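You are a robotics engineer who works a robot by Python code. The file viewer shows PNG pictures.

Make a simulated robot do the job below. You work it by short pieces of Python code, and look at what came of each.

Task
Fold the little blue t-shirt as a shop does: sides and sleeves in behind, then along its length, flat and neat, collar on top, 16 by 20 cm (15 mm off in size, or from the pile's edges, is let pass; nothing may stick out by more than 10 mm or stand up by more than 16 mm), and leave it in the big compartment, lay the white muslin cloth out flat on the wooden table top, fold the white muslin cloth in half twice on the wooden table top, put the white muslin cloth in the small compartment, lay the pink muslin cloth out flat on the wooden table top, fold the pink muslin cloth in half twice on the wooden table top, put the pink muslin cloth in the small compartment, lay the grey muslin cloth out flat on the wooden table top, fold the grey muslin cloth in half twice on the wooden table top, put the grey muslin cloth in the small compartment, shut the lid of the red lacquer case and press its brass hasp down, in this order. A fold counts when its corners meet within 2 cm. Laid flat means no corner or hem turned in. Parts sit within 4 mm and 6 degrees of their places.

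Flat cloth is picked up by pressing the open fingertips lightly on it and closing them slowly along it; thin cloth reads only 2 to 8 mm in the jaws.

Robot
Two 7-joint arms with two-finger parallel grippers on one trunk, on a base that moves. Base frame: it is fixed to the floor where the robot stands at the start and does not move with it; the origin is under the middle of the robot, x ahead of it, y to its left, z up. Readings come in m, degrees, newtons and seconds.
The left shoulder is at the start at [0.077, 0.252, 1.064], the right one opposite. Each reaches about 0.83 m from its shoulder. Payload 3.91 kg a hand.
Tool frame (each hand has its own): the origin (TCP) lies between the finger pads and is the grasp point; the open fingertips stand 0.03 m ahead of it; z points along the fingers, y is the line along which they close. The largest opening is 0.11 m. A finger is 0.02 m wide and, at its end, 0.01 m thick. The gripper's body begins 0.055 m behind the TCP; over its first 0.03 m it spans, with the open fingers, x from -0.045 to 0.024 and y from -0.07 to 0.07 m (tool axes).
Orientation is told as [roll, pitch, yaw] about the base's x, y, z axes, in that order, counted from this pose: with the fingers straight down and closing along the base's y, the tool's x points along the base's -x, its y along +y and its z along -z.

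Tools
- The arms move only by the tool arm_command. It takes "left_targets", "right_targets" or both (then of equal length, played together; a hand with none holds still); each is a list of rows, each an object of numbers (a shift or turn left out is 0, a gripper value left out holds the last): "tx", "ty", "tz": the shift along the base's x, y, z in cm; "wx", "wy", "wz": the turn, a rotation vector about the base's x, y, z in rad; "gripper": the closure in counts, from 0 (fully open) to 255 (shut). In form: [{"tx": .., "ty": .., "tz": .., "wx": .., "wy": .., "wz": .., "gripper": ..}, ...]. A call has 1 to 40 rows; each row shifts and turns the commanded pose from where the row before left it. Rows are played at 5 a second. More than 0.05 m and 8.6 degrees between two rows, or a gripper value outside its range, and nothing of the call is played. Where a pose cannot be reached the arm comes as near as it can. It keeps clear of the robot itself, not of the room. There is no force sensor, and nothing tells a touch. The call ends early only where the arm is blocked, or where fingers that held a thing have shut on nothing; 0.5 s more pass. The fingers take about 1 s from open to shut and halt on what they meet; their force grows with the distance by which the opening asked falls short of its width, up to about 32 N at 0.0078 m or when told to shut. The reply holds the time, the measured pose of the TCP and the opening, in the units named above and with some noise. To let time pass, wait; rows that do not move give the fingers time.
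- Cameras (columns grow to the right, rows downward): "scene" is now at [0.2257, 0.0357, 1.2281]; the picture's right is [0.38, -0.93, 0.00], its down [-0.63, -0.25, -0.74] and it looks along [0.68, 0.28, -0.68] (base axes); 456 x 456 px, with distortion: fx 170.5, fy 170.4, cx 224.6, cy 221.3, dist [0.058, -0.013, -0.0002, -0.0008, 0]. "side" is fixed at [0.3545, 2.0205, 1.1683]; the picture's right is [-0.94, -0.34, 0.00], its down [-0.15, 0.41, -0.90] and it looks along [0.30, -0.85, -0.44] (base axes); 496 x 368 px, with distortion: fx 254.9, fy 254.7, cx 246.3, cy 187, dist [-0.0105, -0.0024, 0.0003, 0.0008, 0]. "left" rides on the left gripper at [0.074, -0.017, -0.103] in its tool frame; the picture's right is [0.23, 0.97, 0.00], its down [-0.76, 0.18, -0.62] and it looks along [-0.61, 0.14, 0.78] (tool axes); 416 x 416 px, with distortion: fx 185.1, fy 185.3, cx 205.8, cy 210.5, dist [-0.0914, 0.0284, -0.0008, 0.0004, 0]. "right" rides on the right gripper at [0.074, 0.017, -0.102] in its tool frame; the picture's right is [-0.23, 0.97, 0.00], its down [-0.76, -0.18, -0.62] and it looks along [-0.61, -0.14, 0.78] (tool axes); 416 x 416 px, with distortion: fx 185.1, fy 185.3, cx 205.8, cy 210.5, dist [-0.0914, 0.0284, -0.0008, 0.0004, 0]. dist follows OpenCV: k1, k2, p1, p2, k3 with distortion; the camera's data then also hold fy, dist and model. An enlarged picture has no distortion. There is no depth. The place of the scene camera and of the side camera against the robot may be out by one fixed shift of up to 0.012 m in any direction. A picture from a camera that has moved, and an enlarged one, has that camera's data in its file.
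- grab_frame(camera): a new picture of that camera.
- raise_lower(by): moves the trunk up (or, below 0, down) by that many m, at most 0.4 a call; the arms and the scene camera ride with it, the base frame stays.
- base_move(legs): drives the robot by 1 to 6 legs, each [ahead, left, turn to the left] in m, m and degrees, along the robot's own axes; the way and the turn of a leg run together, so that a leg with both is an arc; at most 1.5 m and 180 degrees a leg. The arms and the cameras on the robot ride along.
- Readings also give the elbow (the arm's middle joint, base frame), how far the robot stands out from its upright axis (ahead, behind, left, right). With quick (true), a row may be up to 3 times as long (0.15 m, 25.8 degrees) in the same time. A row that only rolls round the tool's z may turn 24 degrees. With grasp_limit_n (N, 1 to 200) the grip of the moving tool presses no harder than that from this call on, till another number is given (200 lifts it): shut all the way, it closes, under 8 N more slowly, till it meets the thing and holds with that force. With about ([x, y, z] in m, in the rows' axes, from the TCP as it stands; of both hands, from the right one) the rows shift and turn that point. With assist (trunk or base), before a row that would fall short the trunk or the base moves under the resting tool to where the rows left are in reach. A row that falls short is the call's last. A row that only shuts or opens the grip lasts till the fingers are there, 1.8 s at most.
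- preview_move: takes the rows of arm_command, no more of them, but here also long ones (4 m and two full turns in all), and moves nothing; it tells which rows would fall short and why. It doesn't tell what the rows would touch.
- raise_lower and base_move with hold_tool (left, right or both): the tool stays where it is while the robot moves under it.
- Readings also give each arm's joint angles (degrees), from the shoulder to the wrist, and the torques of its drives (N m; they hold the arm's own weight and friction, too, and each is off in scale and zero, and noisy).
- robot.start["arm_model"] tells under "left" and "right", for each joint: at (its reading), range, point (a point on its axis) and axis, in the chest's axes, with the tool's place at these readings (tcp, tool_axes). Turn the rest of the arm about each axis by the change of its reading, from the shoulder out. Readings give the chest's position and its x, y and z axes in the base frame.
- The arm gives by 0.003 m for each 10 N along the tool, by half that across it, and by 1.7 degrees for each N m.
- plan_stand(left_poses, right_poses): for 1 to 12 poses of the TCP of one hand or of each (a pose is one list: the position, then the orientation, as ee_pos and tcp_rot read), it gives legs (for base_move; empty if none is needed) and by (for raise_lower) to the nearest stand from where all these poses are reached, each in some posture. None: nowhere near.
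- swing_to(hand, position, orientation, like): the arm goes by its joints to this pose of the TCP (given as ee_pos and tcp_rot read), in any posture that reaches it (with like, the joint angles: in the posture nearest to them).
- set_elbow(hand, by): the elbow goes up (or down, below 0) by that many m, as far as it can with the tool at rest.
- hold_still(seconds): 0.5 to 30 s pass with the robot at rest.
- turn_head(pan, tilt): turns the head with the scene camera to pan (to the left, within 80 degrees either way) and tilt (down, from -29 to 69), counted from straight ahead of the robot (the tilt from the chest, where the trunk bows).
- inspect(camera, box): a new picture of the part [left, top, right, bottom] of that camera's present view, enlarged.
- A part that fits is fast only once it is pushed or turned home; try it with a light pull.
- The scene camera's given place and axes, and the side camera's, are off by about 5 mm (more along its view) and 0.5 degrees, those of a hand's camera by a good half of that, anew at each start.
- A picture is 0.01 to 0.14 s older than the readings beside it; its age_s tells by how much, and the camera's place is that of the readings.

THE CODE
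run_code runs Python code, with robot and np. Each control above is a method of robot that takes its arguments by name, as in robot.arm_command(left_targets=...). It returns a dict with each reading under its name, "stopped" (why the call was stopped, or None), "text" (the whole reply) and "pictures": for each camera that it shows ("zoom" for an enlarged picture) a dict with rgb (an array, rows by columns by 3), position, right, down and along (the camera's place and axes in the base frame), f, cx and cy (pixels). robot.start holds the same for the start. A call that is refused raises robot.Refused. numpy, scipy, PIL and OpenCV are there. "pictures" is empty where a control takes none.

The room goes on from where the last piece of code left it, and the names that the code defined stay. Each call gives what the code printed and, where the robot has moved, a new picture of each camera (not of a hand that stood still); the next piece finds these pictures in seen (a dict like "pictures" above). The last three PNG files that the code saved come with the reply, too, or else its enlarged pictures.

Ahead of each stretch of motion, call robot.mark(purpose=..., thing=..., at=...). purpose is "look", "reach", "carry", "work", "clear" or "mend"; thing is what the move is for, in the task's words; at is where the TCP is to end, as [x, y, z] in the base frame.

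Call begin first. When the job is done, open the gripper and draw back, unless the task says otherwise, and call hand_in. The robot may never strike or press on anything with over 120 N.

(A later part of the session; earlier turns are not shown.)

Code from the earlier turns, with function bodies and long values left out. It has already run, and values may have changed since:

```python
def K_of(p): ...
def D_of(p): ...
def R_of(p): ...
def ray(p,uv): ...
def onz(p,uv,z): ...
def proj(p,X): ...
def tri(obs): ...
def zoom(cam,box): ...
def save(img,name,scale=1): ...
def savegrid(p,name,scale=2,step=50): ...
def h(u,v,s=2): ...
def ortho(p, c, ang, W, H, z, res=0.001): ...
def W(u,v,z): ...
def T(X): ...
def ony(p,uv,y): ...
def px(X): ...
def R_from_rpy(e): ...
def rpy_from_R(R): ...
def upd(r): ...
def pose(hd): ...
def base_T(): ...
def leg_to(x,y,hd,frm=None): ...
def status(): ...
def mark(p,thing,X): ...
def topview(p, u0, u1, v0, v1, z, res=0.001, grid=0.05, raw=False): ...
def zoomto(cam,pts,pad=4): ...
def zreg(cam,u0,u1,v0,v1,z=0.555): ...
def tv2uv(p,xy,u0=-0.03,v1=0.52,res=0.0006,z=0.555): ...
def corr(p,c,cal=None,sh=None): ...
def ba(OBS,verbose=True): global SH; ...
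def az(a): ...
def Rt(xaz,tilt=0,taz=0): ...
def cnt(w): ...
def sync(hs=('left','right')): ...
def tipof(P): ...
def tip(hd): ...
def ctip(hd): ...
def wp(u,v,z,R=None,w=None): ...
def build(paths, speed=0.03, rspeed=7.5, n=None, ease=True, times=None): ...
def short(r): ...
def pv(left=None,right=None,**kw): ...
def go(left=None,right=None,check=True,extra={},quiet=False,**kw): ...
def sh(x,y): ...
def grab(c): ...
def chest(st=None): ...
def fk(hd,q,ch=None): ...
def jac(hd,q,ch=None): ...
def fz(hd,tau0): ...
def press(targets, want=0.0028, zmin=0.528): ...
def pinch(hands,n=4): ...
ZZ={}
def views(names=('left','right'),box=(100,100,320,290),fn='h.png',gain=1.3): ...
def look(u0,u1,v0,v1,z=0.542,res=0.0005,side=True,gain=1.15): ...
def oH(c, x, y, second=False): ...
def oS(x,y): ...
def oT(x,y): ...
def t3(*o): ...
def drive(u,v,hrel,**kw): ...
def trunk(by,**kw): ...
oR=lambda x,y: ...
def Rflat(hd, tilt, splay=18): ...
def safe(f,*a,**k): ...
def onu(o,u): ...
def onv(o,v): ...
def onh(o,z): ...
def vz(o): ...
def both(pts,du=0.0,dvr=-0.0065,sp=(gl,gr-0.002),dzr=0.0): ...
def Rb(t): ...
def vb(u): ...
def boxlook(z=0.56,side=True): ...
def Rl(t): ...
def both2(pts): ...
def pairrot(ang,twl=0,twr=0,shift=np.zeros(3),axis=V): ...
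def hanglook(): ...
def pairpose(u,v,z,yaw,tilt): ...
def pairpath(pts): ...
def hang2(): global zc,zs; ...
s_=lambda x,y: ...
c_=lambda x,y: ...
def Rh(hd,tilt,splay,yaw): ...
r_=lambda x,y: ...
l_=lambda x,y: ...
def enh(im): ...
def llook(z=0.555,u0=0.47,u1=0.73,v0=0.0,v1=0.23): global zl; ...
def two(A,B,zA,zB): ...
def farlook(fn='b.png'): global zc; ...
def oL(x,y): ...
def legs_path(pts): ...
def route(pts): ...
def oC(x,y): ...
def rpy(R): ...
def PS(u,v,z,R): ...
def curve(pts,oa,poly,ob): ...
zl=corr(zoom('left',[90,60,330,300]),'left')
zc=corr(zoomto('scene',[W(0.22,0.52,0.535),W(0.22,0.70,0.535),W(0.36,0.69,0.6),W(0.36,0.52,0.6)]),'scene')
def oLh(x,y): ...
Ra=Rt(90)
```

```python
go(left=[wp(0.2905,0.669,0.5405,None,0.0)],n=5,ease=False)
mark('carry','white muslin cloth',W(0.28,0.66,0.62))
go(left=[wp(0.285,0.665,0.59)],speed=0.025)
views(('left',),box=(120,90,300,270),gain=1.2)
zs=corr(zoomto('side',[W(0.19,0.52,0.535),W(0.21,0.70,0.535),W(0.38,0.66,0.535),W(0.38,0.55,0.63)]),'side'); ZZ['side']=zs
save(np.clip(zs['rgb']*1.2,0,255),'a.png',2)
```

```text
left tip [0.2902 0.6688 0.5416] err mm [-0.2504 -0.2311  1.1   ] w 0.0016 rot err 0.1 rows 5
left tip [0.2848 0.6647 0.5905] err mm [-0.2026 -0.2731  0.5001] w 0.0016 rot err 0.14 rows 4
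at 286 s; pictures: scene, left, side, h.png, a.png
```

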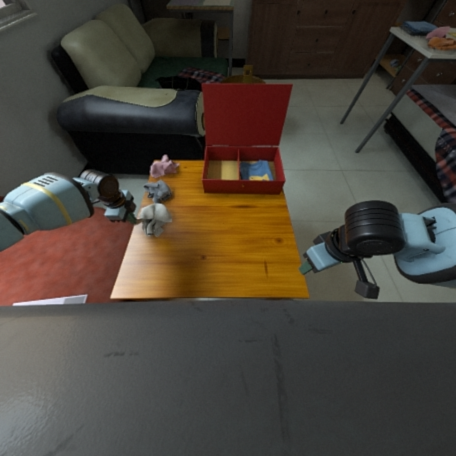

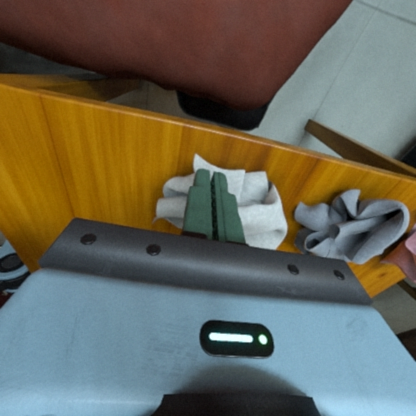

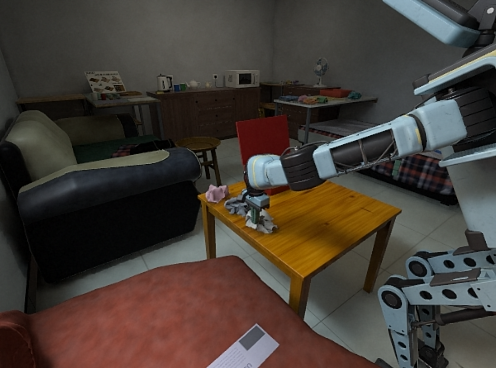

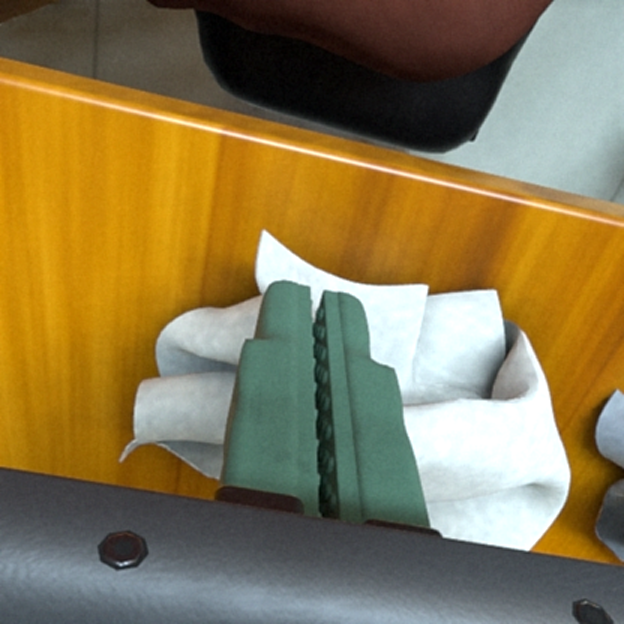

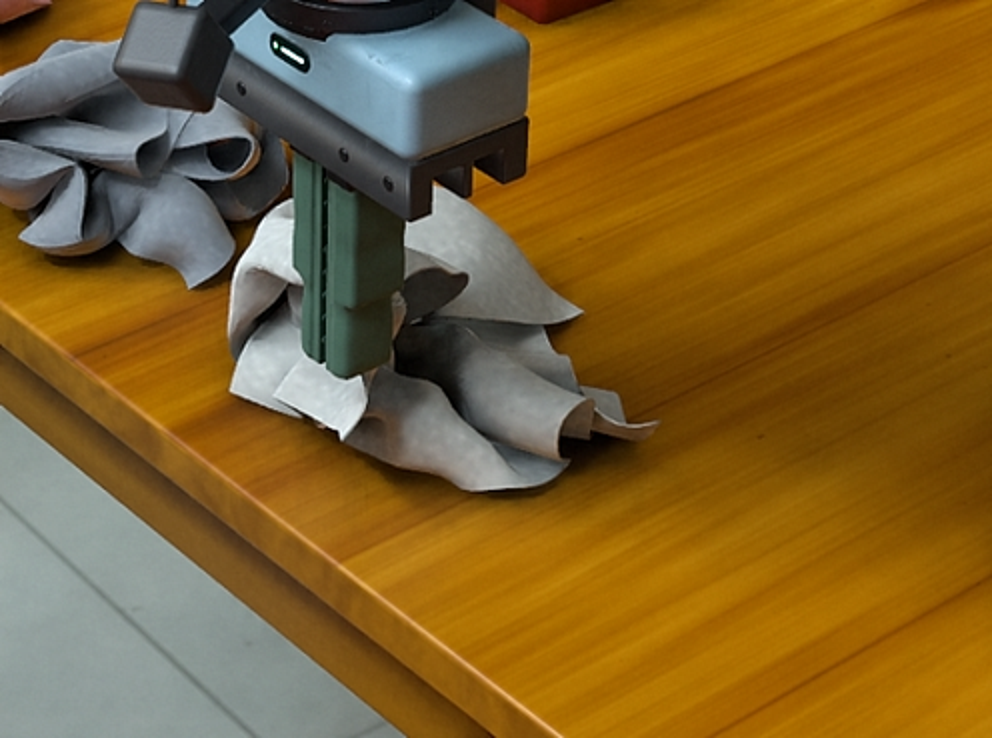

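```python
mark('carry','white muslin cloth',W(0.22,0.44,0.93))
go(left=[wp(0.275,0.645,0.68),wp(0.25,0.57,0.81),wp(0.22,0.44,0.90)],speed=0.035)
status()
def hang(u0,u1,v0,v1,z0,z1,gain=1.1):
    pts=[W(u,v,z) for u in(u0,u1) for v in(v0,v1) for z in(z0,z1)]
    ZZ['scene']=corr(zoomto('scene',pts),'scene'); save(np.clip(ZZ['scene']['rgb']*gain,0,255),'b.png',2)
    ZZ['side']=corr(zoomto('side',pts),'side'); save(np.clip(ZZ['side']['rgb']*gain*1.1,0,255),'a.png',2)
hang(0.15,0.30,0.33,0.53,0.53,0.92)
```

```text
left tip [0.2194 0.4395 0.9001] err mm [-0.5607 -0.4929  0.1   ] w 0.0016 rot err 0.1 rows 14
t 289.6 stopped None base [ -0.2929   0.2805 -89.3   ] chest [-0.2326  0.2797  1.0744] travel [-0.327, 0.188]
left [0.2194 0.4395 0.9301] w 0.0016 q [119.4, 35.1, -76.7, 101.9, 90.2, -101.9, -24.1] elbow [0.0689 0.7022 1.0569]
right [0.0564 0.0448 0.7504] w 0.059 q [79.9, 58.8, -70.2, 135.9, 63.0, -93.0, 53.0] elbow [-0.0587 -0.2412  0.939 ]
at 290 s; pictures: scene, left, side, b.png, a.png
```

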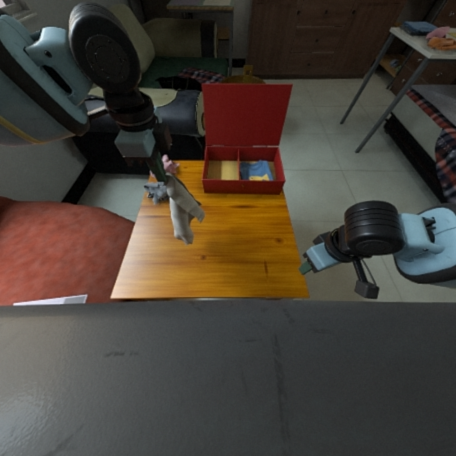

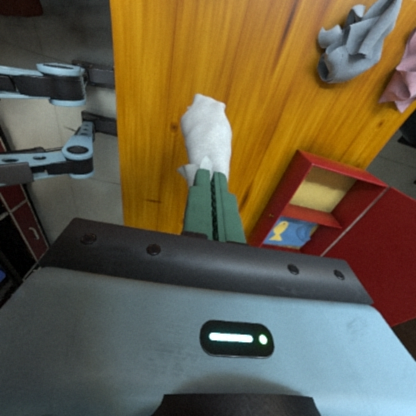

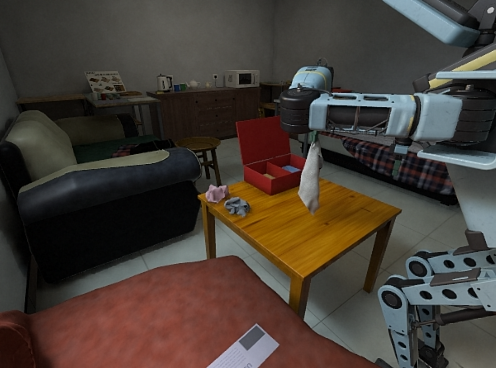

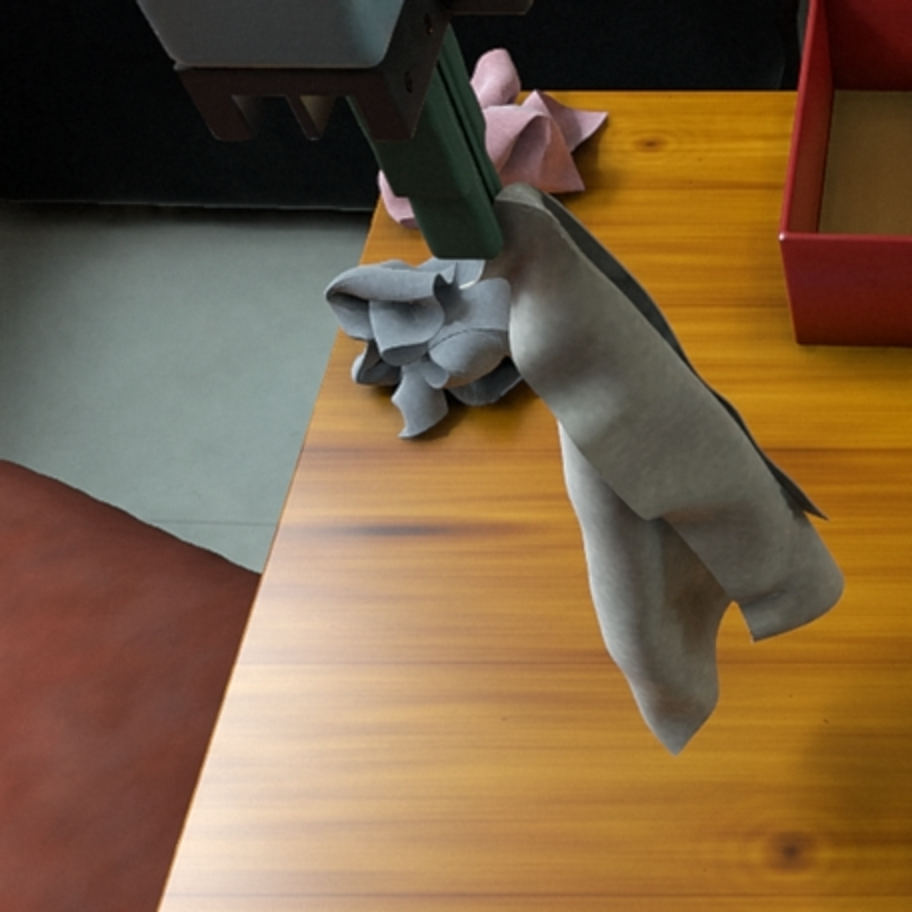

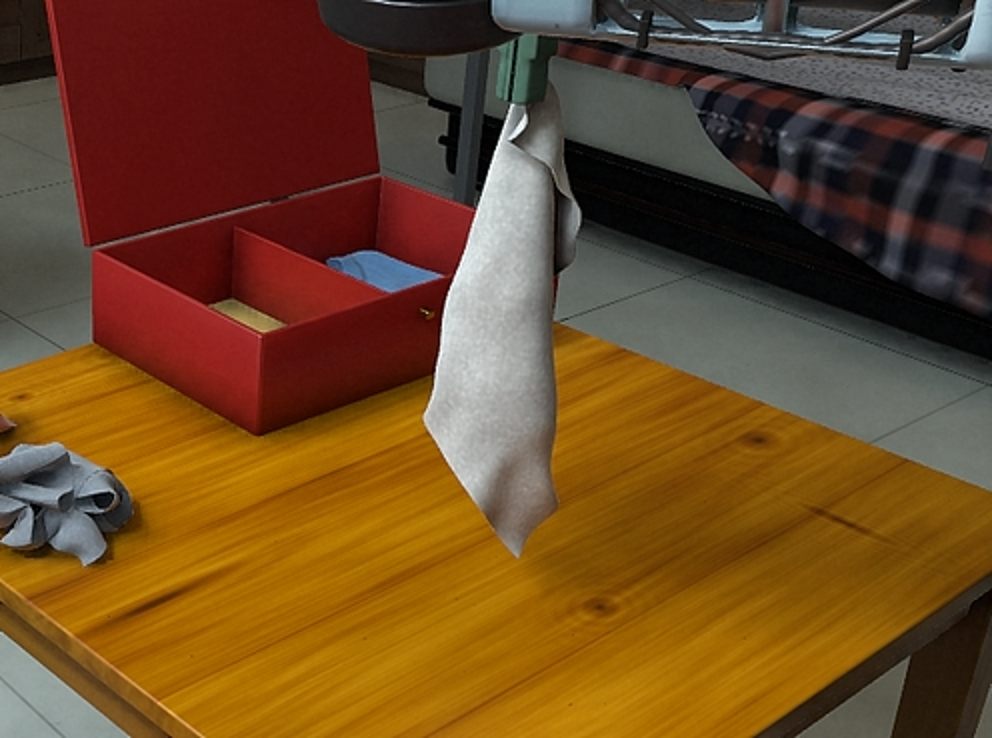

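```python
print('bottom',t3(oC(677,754),oS(519,558)))
zl=corr(zoom('left',[160,80,260,200]),'left'); ZZ['left']=zl; save(np.clip(zl['rgb']*1.2,0,255),'h.png',2)
for p in[(753,641),(828,519),(843,585),(660,518)]:
    print(p,[onh(oC(*p),z).round(3) for z in(0.66,0.70,0.74)])
print('A tip',t3(oC(470,290),oS(510,138)))
print('side kink',[onv(oS(424,418),v).round(3) for v in(0.44,0.47)])
```

```text
bottom (array([0.1821, 0.428 , 0.5797]), array([0.3, 0.3]))
(753, 641) [array([0.202, 0.381, 0.66 ]), array([0.18 , 0.374, 0.7  ]), array([0.158, 0.367, 0.74 ])]
(828, 519) [array([0.267, 0.352, 0.66 ]), array([0.241, 0.347, 0.7  ]), array([0.214, 0.342, 0.74 ])]
(843, 585) [array([0.231, 0.343, 0.66 ]), array([0.207, 0.338, 0.7  ]), array([0.183, 0.334, 0.74 ])]
(660, 518) [array([0.268, 0.431, 0.66 ]), array([0.241, 0.42 , 0.7  ]), array([0.214, 0.41 , 0.74 ])]
A tip (array([0.2159, 0.4459, 0.8721]), array([1.5, 1.5]))
side kink [array([0.268, 0.44 , 0.657]), array([0.242, 0.47 , 0.676])]
at 293 s; pictures: h.png
```

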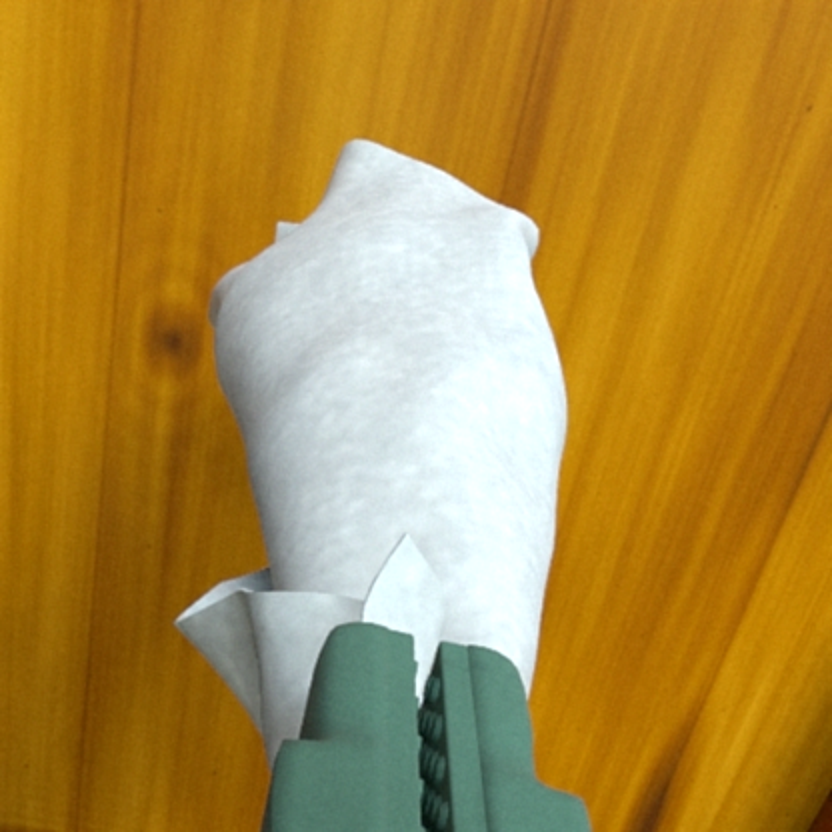

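```python
Rd=Rt(260,75,80)
mark('reach','white muslin cloth',W(0.228,0.24,0.708))
path=[wp(0.15,0.13,0.715,Rt(235,35,70),0.05),wp(0.232,0.265,0.70,Rd,0.045)]
print(pv(right=path,speed=0.04))
go(right=path,speed=0.04)
status()
zr=corr(grab('right'),'right'); ZZ['right']=zr; save(np.clip(zr['rgb']*1.3,0,255),'h.png',2)
hang(0.15,0.30,0.26,0.50,0.57,0.90)
```

```text
preview 15 rows: every row is in reach
{'stopped': None, 'text': 'every row is in reach', 'every row is in reach': '', 'pictures': {}}
right tip [0.2326 0.2656 0.7   ] err mm [0.5866 0.5853 0.0362] w 0.046 rot err 0.22 rows 15
t 296.4 stopped None base [ -0.2929   0.2805 -89.3   ] chest [-0.2326  0.2797  1.0743] travel [-0.327, 0.188]
left [0.2196 0.44   0.9298] w 0.0016 q [119.3, 35.2, -76.7, 101.9, 90.2, -101.9, -24.2] elbow [0.0689 0.7023 1.0562]
right [0.2276 0.237  0.7078] w 0.046 q [62.2, 31.4, -52.9, 85.1, 117.4, -40.0, -82.6] elbow [-0.0476 -0.1234  0.8159]
at 296 s; pictures: scene, right, side, h.png, b.png, a.png
```

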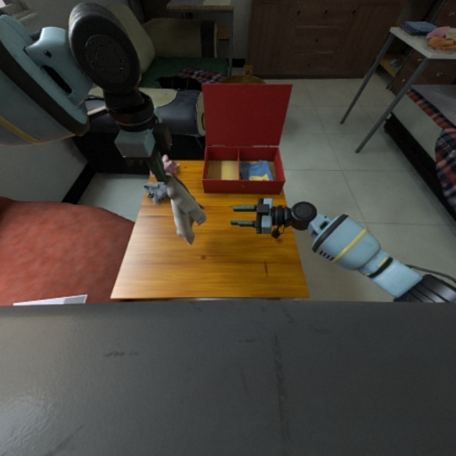

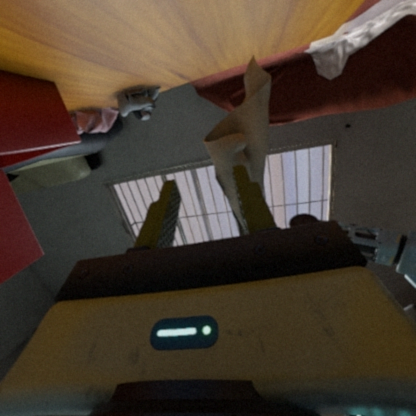

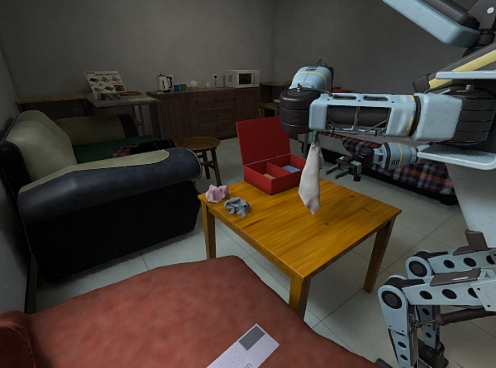

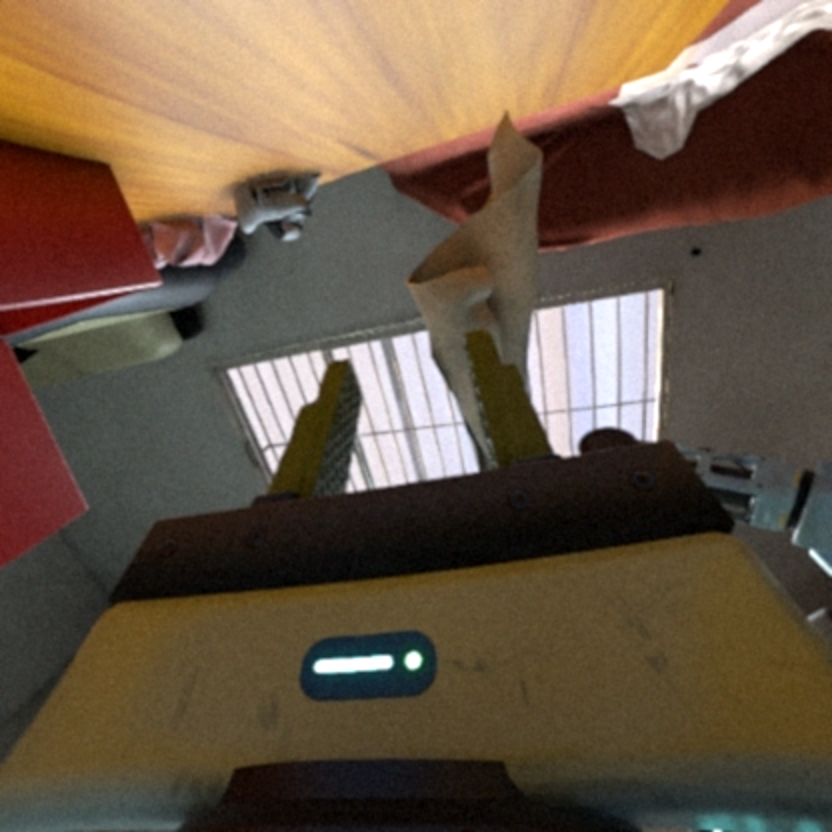

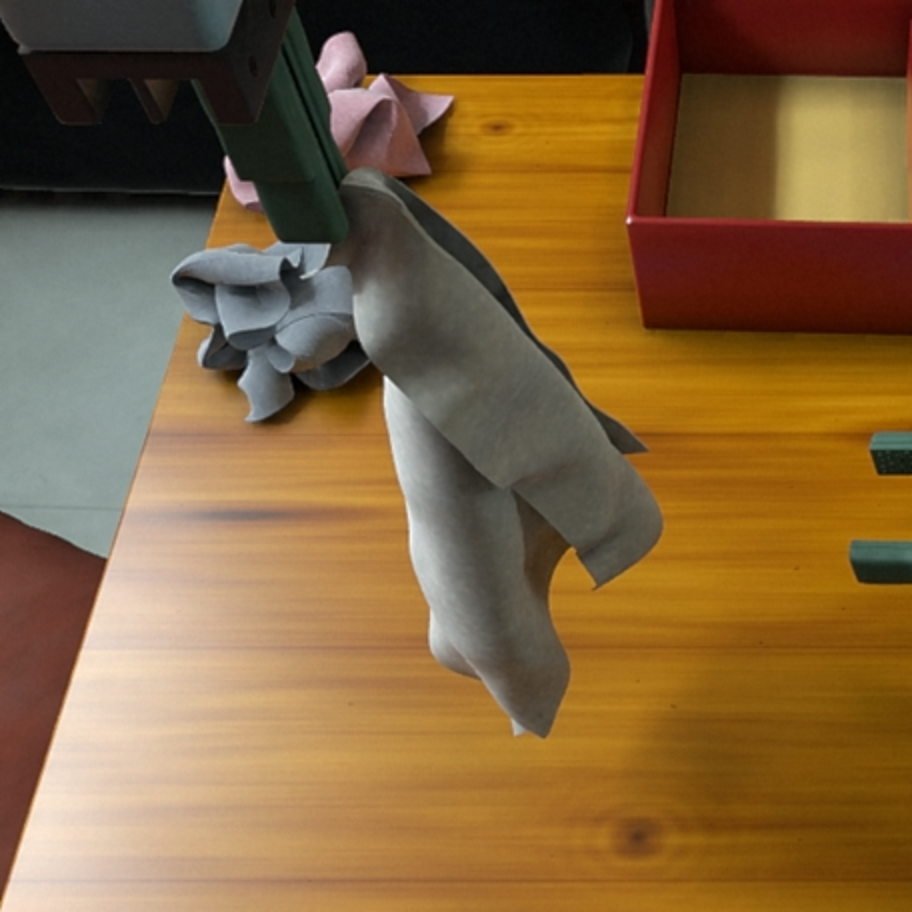

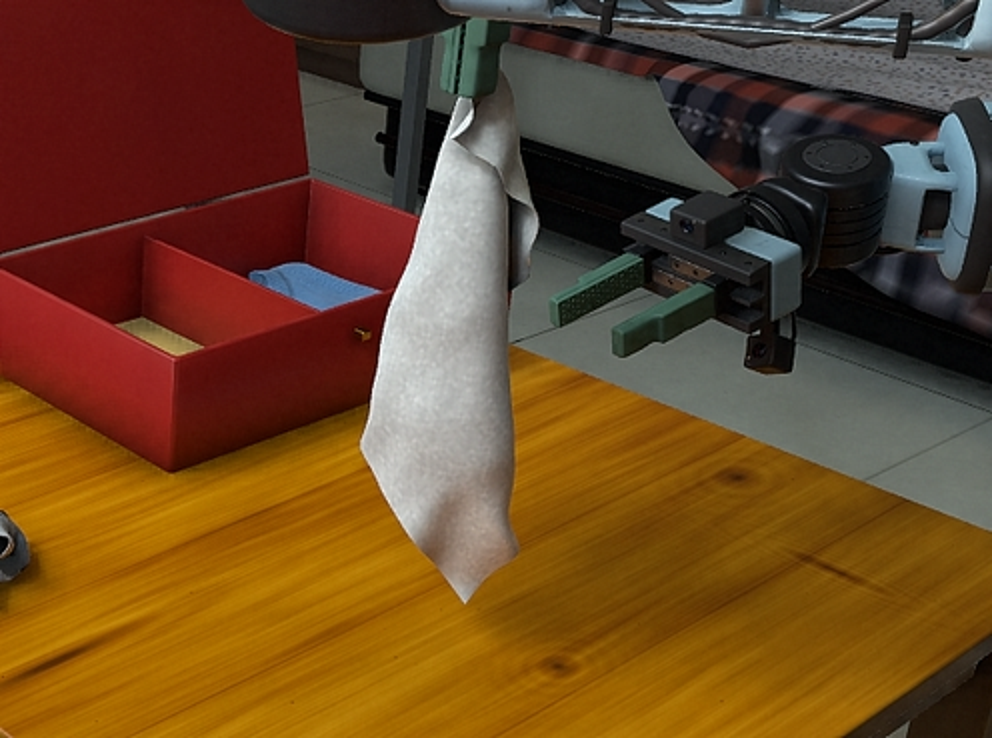

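```python
import time; time.sleep(2.0)
zr=corr(zoom('right',[165,95,295,225]),'right'); ZZ['right']=zr; save(np.clip((zr['rgb']/255.)**0.7*420,0,255)[::-1,::-1],'h.png',2)
hang(0.16,0.29,0.32,0.46,0.62,0.80,gain=1.3)
```

```text
at 296 s; pictures: h.png, b.png, a.png
```

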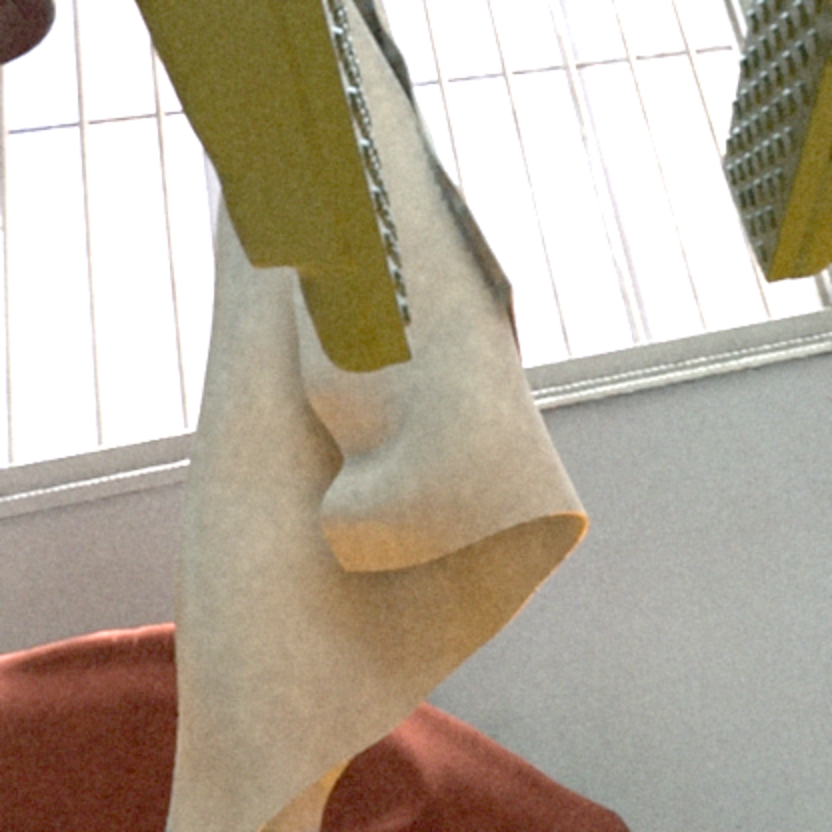

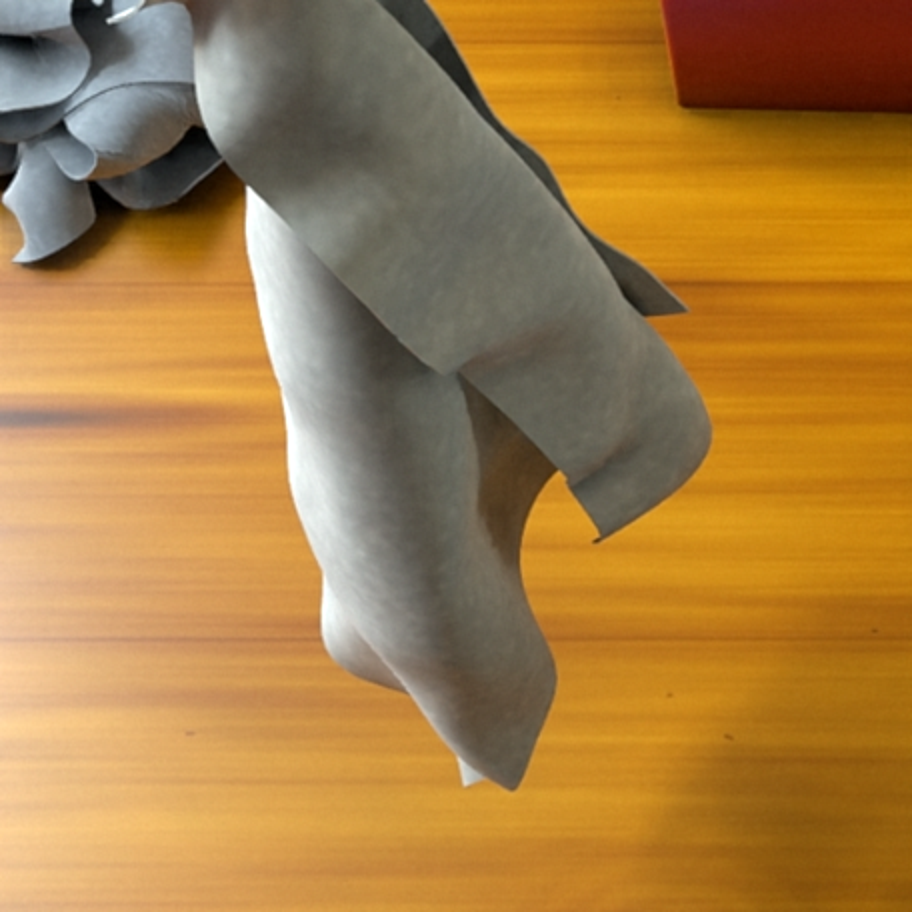

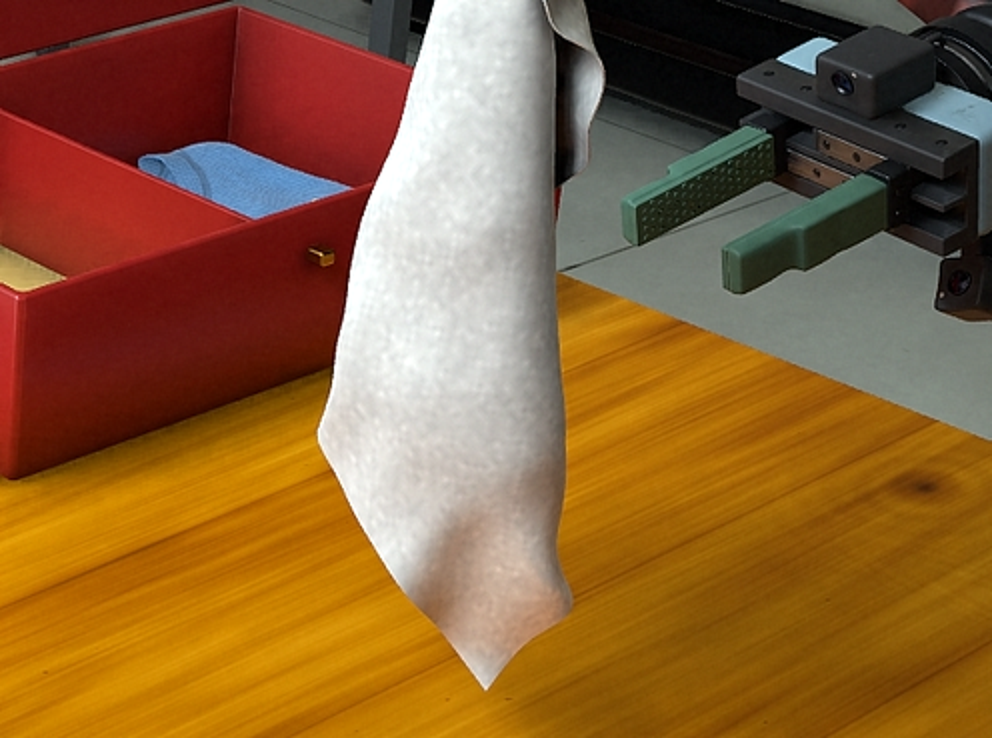

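```python
def oRr(x,y): return (ZZ['right'],h(831-x,831-y,2))
print('D',t3(oRr(510,288),oC(688,311)))
print('B',t3(oRr(345,572),oC(597,542)),t3(oRr(322,520),oC(597,542)))
print('fold',t3(oRr(585,520),oC(708,445)))
print('kink',t3(oRr(343,460),oC(565,475)),t3(oRr(300,370),oC(445,375)))
curve([(470,212),(437,160),(410,85),(380,30)],oRr,[(688,311),(640,262),(590,232),(545,165),(495,120),(455,50),(425,0)],oC)
curve([(400,568),(480,540),(550,515)],oRr,[(597,542),(650,505),(695,472),(710,435)],oC)
```

```text
D (array([0.2465, 0.3571, 0.7246]), array([4.1, 4.1]))
B (array([0.2057, 0.3822, 0.6768]), array([4.4, 4.4])) (array([0.2012, 0.3803, 0.6871]), array([3.1, 3.1]))
fold (array([0.2462, 0.3552, 0.6719]), array([1.7, 1.7]))
kink (array([0.21  , 0.3879, 0.7007]), array([5.8, 5.8])) (array([0.2106, 0.4137, 0.7318]), array([13.3, 13.3]))
(470, 212) [688. 311.] [0.2382 0.3541 0.7404] [1.5 1.5]
(437, 160) [688. 311.] [0.2317 0.352  0.7517] [0. 0.]
(410, 85) [619. 250.] [0.2312 0.3653 0.7766] [0. 0.]
(380, 30) [576. 211.] [0.2276 0.3723 0.7956] [0.1 0.1]
(400, 568) [598. 541.] [0.2132 0.3827 0.673 ] [0. 0.]
(480, 540) [669. 491.] [0.2281 0.365  0.674 ] [0. 0.]
(550, 515) [705. 448.] [0.2412 0.3559 0.6752] [0. 0.]
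at 296 s; pictures: none, as the robot has not moved
```

```python
mark('work','white muslin cloth',W(0.175,0.40,0.93))
go(left=[wp(0.175,0.40,0.90,Rt(190))],rspeed=9)
time.sleep(2.8)
zr=corr(zoom('right',[140,70,320,250]),'right'); ZZ['right']=zr; save(np.clip((zr['rgb']/255.)**0.7*420,0,255)[::-1,::-1],'h.png',2)
hang(0.14,0.30,0.32,0.48,0.60,0.84,gain=1.3)
```

```text
left tip [0.1747 0.4002 0.8998] err mm [-0.285   0.2426 -0.2   ] w 0.0016 rot err 0.22 rows 14
at 301 s; pictures: scene, left, side, h.png, b.png, a.png
```

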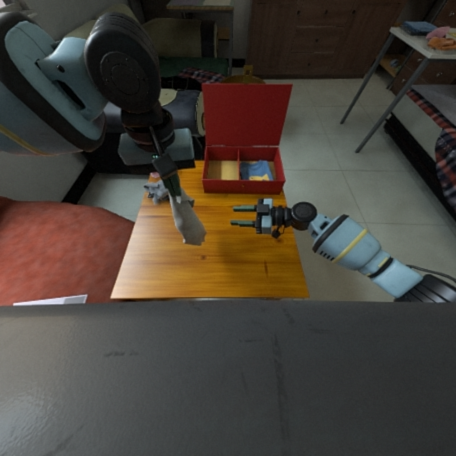

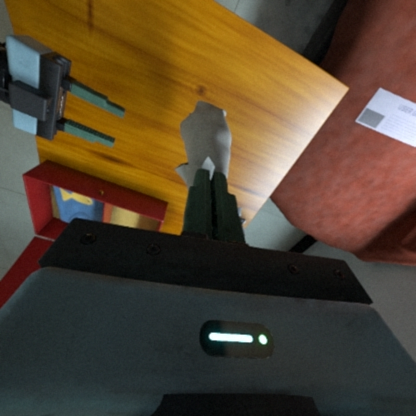

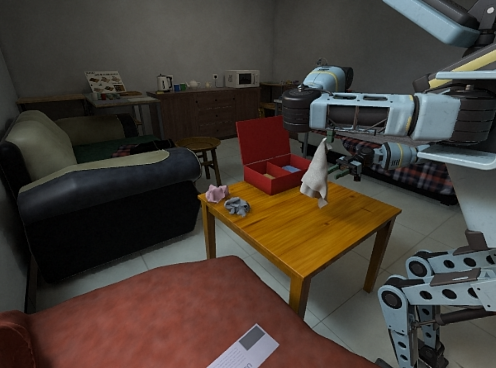

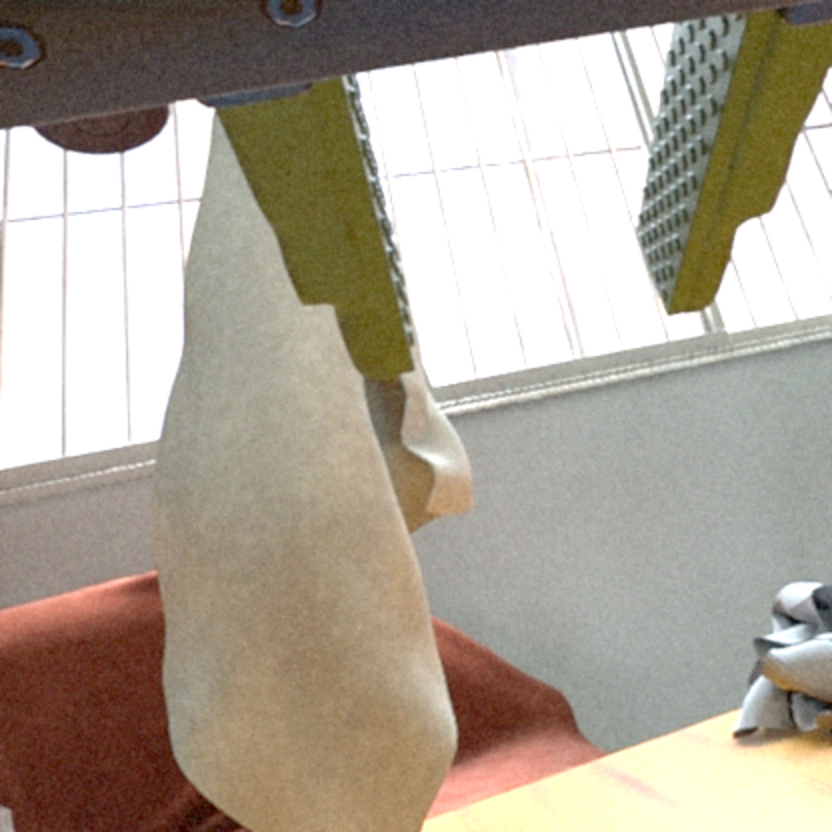

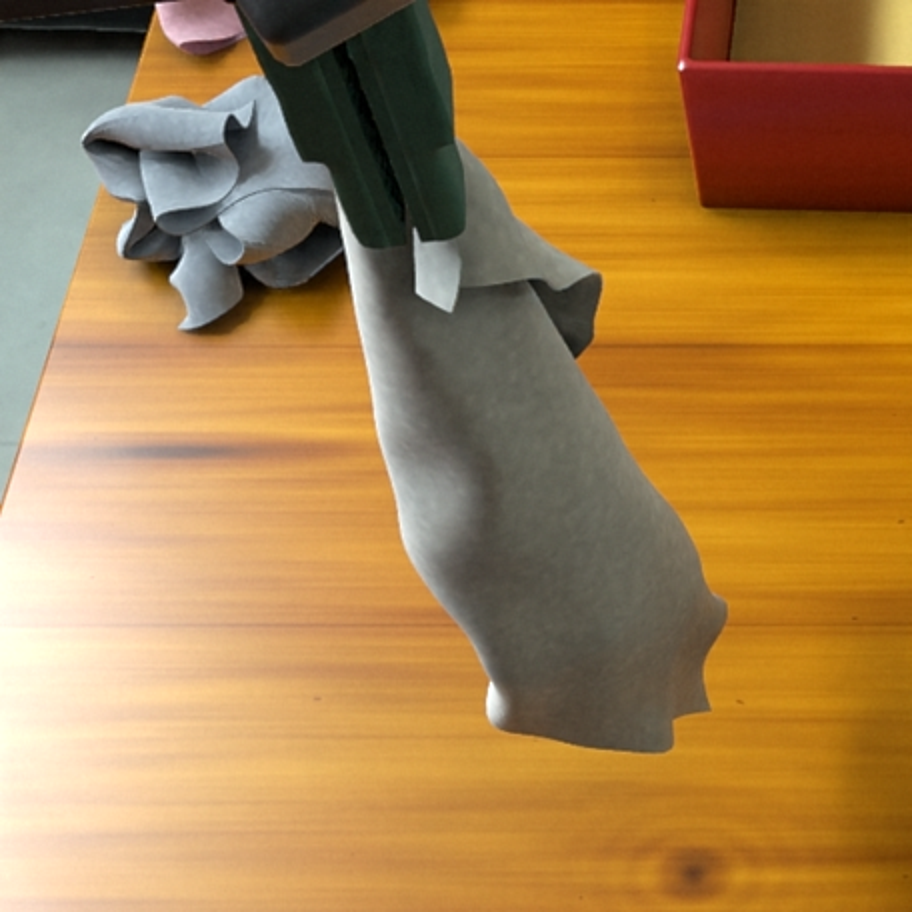

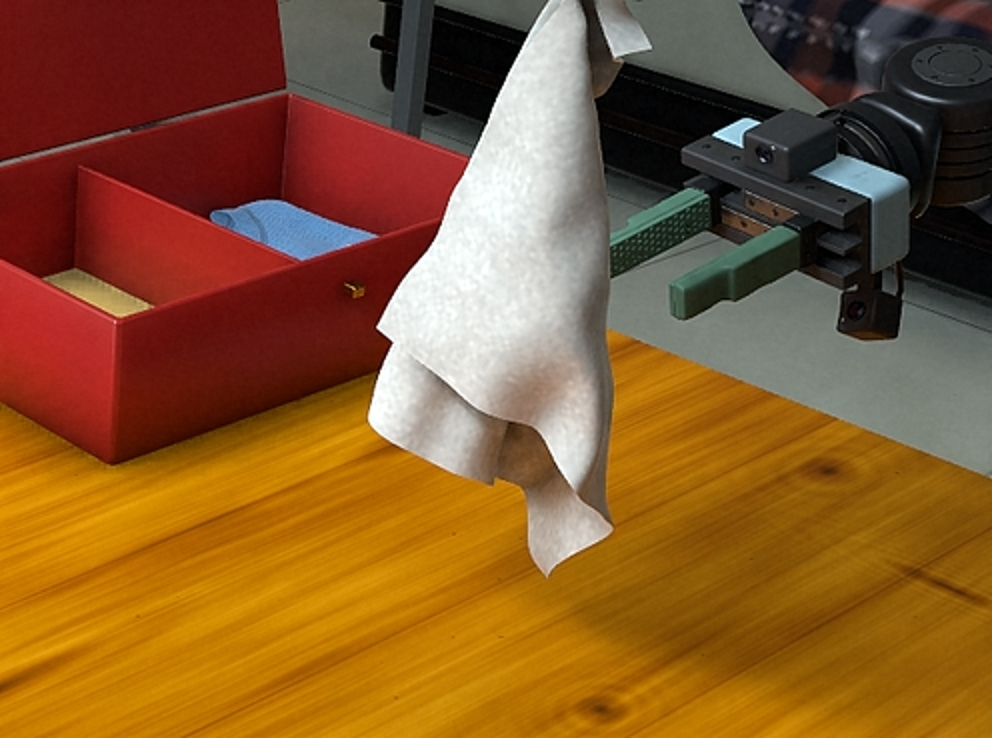

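```python
print(T(zr['position']))
for p in[(428,512),(435,475),(402,440),(402,385),(470,508),(410,535),(385,470)]:
    print(p,[onv(oRr(*p),v).round(4) for v in(0.36,0.38,0.397,0.42)])
print('fold',t3(oRr(471,508),oS(368,420)))
print('D',[onv(oS(377,327),v).round(3) for v in(0.42,0.45)])
```

```text
[0.1874 0.1212 0.664 ]
(428, 512) [array([0.2167, 0.36  , 0.672 ]), array([0.2192, 0.38  , 0.6727]), array([0.2213, 0.397 , 0.6733]), array([0.2241, 0.42  , 0.6741])]
(435, 475) [array([0.2203, 0.36  , 0.6811]), array([0.2231, 0.38  , 0.6825]), array([0.2254, 0.397 , 0.6837]), array([0.2286, 0.42  , 0.6854])]
(402, 440) [array([0.2129, 0.36  , 0.6922]), array([0.215 , 0.38  , 0.6946]), array([0.2168, 0.397 , 0.6966]), array([0.2193, 0.42  , 0.6993])]
(402, 385) [array([0.2154, 0.36  , 0.7074]), array([0.2177, 0.38  , 0.711 ]), array([0.2197, 0.397 , 0.7141]), array([0.2224, 0.42  , 0.7183])]
(470, 508) [array([0.2283, 0.36  , 0.6705]), array([0.2318, 0.38  , 0.6711]), array([0.2347, 0.397 , 0.6716]), array([0.2386, 0.42  , 0.6722])]
(410, 535) [array([0.211 , 0.36  , 0.6674]), array([0.2129, 0.38  , 0.6677]), array([0.2146, 0.397 , 0.668 ]), array([0.2169, 0.42  , 0.6683])]
(385, 470) [array([0.207 , 0.36  , 0.6852]), array([0.2086, 0.38  , 0.687 ]), array([0.21  , 0.397 , 0.6885]), array([0.2119, 0.42  , 0.6906])]
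fold (array([0.2463, 0.452 , 0.6759]), array([3.4, 3.4]))
D [array([0.274, 0.42 , 0.709]), array([0.25 , 0.45 , 0.726])]
at 301 s; pictures: none, as the robot has not moved
```

```python
oB1=oRr(428,512); oK1=oRr(435,475); oK2=oRr(402,440)
Rg=Rt(280,85,100); dg=np.array([np.cos(np.radians(100)),np.sin(np.radians(100)),0])
G=np.array([0.231,0.433,0.686])
mark('reach','white muslin cloth',W(*(G-0.03*dg)))
go(right=[wp(*(G-0.11*dg+[0.005,0,0.005]),Rg),wp(*(G-0.045*dg+[0.002,0,0.003]))],speed=0.03)
time.sleep(1.0)
zr=corr(zoom('right',[150,100,290,240]),'right'); ZZ['right']=zr; save(np.clip((zr['rgb']/255.)**0.7*420,0,255)[::-1,::-1],'h.png',2)
```

```text
right tip [0.241  0.3886 0.689 ] err mm [ 0.1528 -0.0338  0.0415] w 0.046 rot err 0.29 rows 7
at 303 s; pictures: scene, right, side, h.png
```

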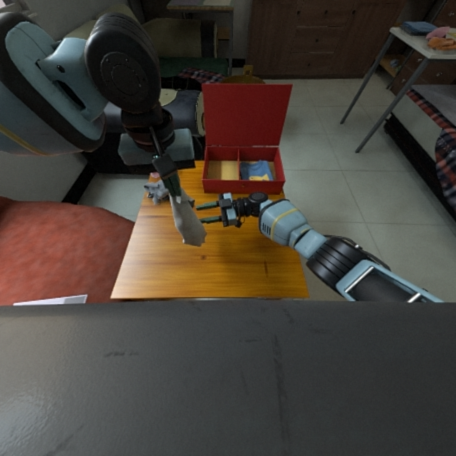

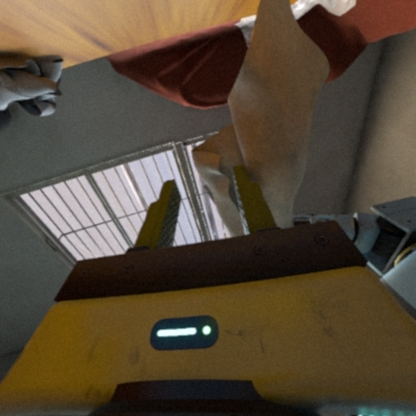

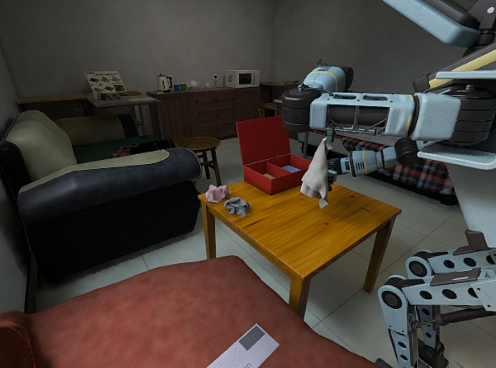

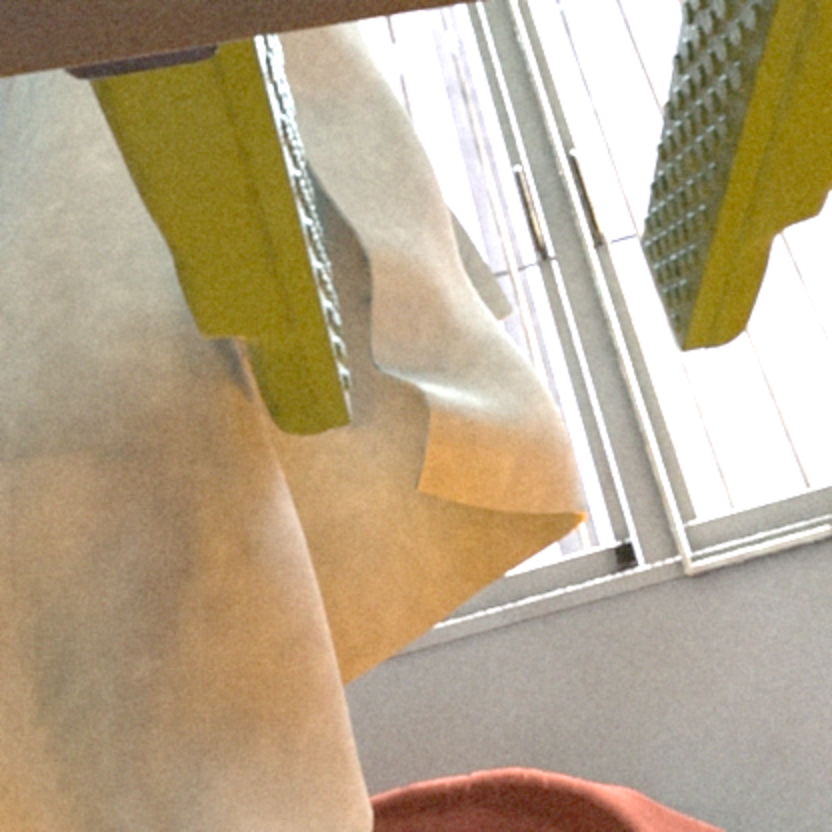

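```python
print('B',t3(oB1,oRr(418,490)),'K1',t3(oK1,oRr(430,400)),'K2',t3(oK2,oRr(375,362)))
print('inner layer edge',[onv(oRr(450,610),v).round(3) for v in(0.43,0.45)])
```

```text
B (array([0.2216, 0.3965, 0.6737]), array([0.6, 0.6])) K1 (array([0.2258, 0.3924, 0.6843]), array([1.3, 1.3])) K2 (array([0.2177, 0.4021, 0.6975]), array([0.4, 0.4]))
inner layer edge [array([0.218, 0.43 , 0.664]), array([0.215, 0.45 , 0.668])]
at 303 s; pictures: none, as the robot has not moved
```

```python
go(right=[wp(0.2345,0.419,0.6855)],n=3)
go(right=[wp(0.229,0.418,0.6855,None,0.0)],n=4,ease=False)
zr=corr(zoom('right',[150,100,290,240]),'right'); ZZ['right']=zr; save(np.clip((zr['rgb']/255.)**0.7*420,0,255)[::-1,::-1],'h.png',2)
status()
```

```text
right tip [0.2343 0.4196 0.6856] err mm [-0.237   0.6395  0.142 ] w 0.046 rot err 0.31 rows 3
right tip [0.2295 0.4179 0.6853] err mm [ 0.5454 -0.0867 -0.2113] w 0.0018 rot err 0.25 rows 4
t 305.1 stopped None base [ -0.2929   0.2805 -89.3   ] chest [-0.2326  0.2797  1.0746] travel [-0.327, 0.188]
left [0.1748 0.4005 0.9298] w 0.0016 q [119.2, 32.1, -76.7, 109.7, 91.7, -101.9, 87.2] elbow [0.078  0.6865 1.056 ]
right [0.2347 0.3885 0.6879] w 0.0018 q [73.9, -1.7, -51.7, 37.8, 125.3, -66.8, -108.9] elbow [0.0217 0.0635 0.8291]
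at 305 s; pictures: scene, right, side, h.png
```

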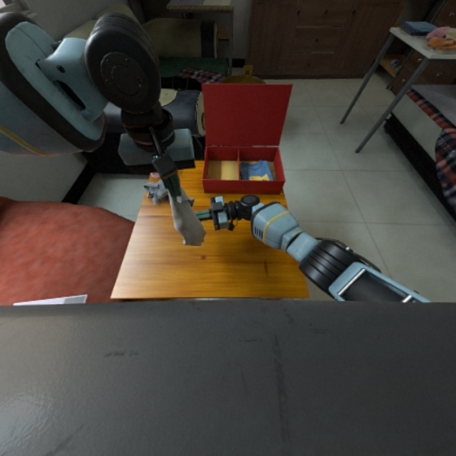

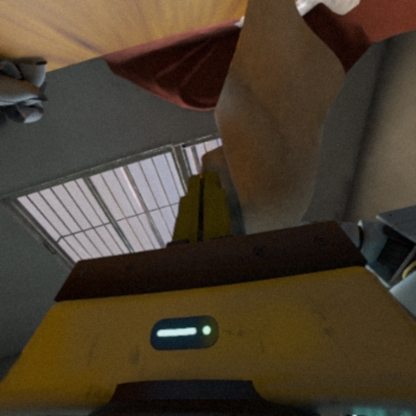

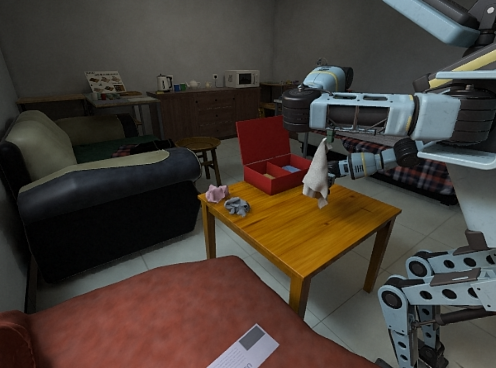

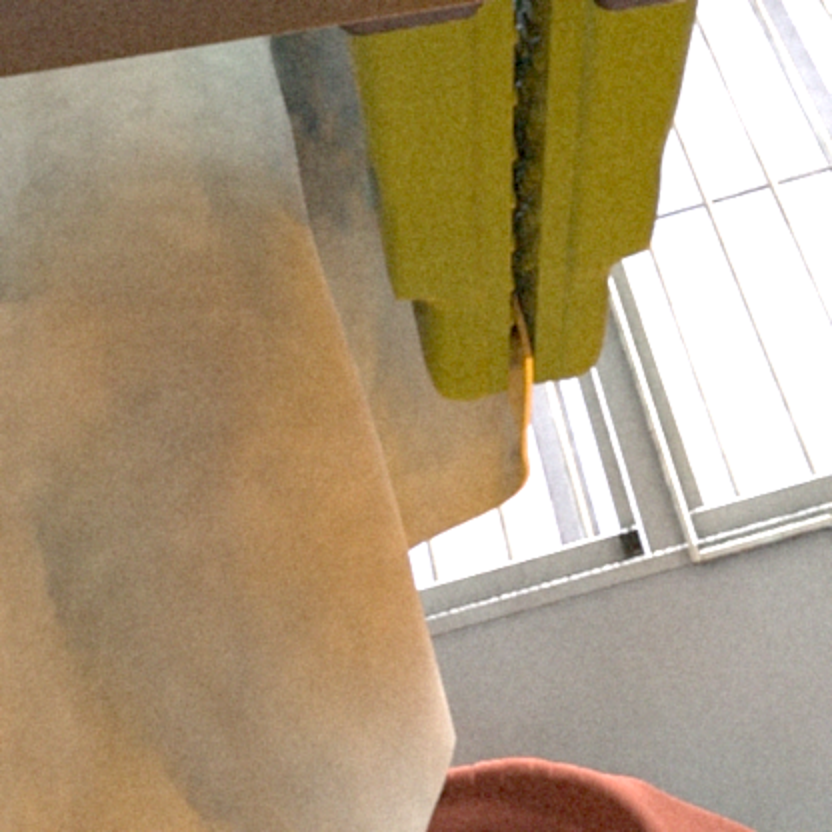

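```python
mark('work','white muslin cloth',W(0.27,0.24,0.86))
Lp=[(0.195,0.42,0.885),(0.235,0.44,0.855),(0.27,0.455,0.83)]
rel=[(0.045,-0.10,-0.18),(0.02,-0.178,-0.10),(0,-0.212,0)]
go(left=[wp(*Lp[0],Rt(150)),wp(*Lp[1],Rt(115)),wp(*Lp[2],Rt(90))],
   right=[wp(*(np.array(Lp[0])+rel[0]),Rt(275,60,95)),wp(*(np.array(Lp[1])+rel[1]),Rt(270,30,90)),wp(*(np.array(Lp[2])+rel[2]),Rt(270,5,90))],speed=0.03)
time.sleep(2)
status()
hang(0.22,0.32,0.20,0.49,0.54,0.86,gain=1.2)
```

```text
left tip [0.2701 0.4558 0.83  ] err mm [0.0926 0.8309 0.    ] w 0.0016 rot err 0.1 rows 15
right tip [0.2703 0.2426 0.8303] err mm [ 0.2994 -0.3729  0.3188] w 0.0018 rot err 0.14 rows 15
t 308.7 stopped None base [ -0.2929   0.2805 -89.3   ] chest [-0.2322  0.2795  1.0736] travel [-0.327, 0.188]
left [0.27   0.4558 0.86  ] w 0.0016 q [115.1, 33.5, -81.9, 90.5, 84.0, -94.1, -34.1] elbow [0.0726 0.6929 1.0309]
right [0.2703 0.24   0.8602] w 0.0018 q [116.8, 17.7, -84.4, 82.3, 86.6, -88.6, -25.3] elbow [ 0.1128 -0.0421  1.035 ]
at 311 s; pictures: scene, right, left, side, b.png, a.png
```

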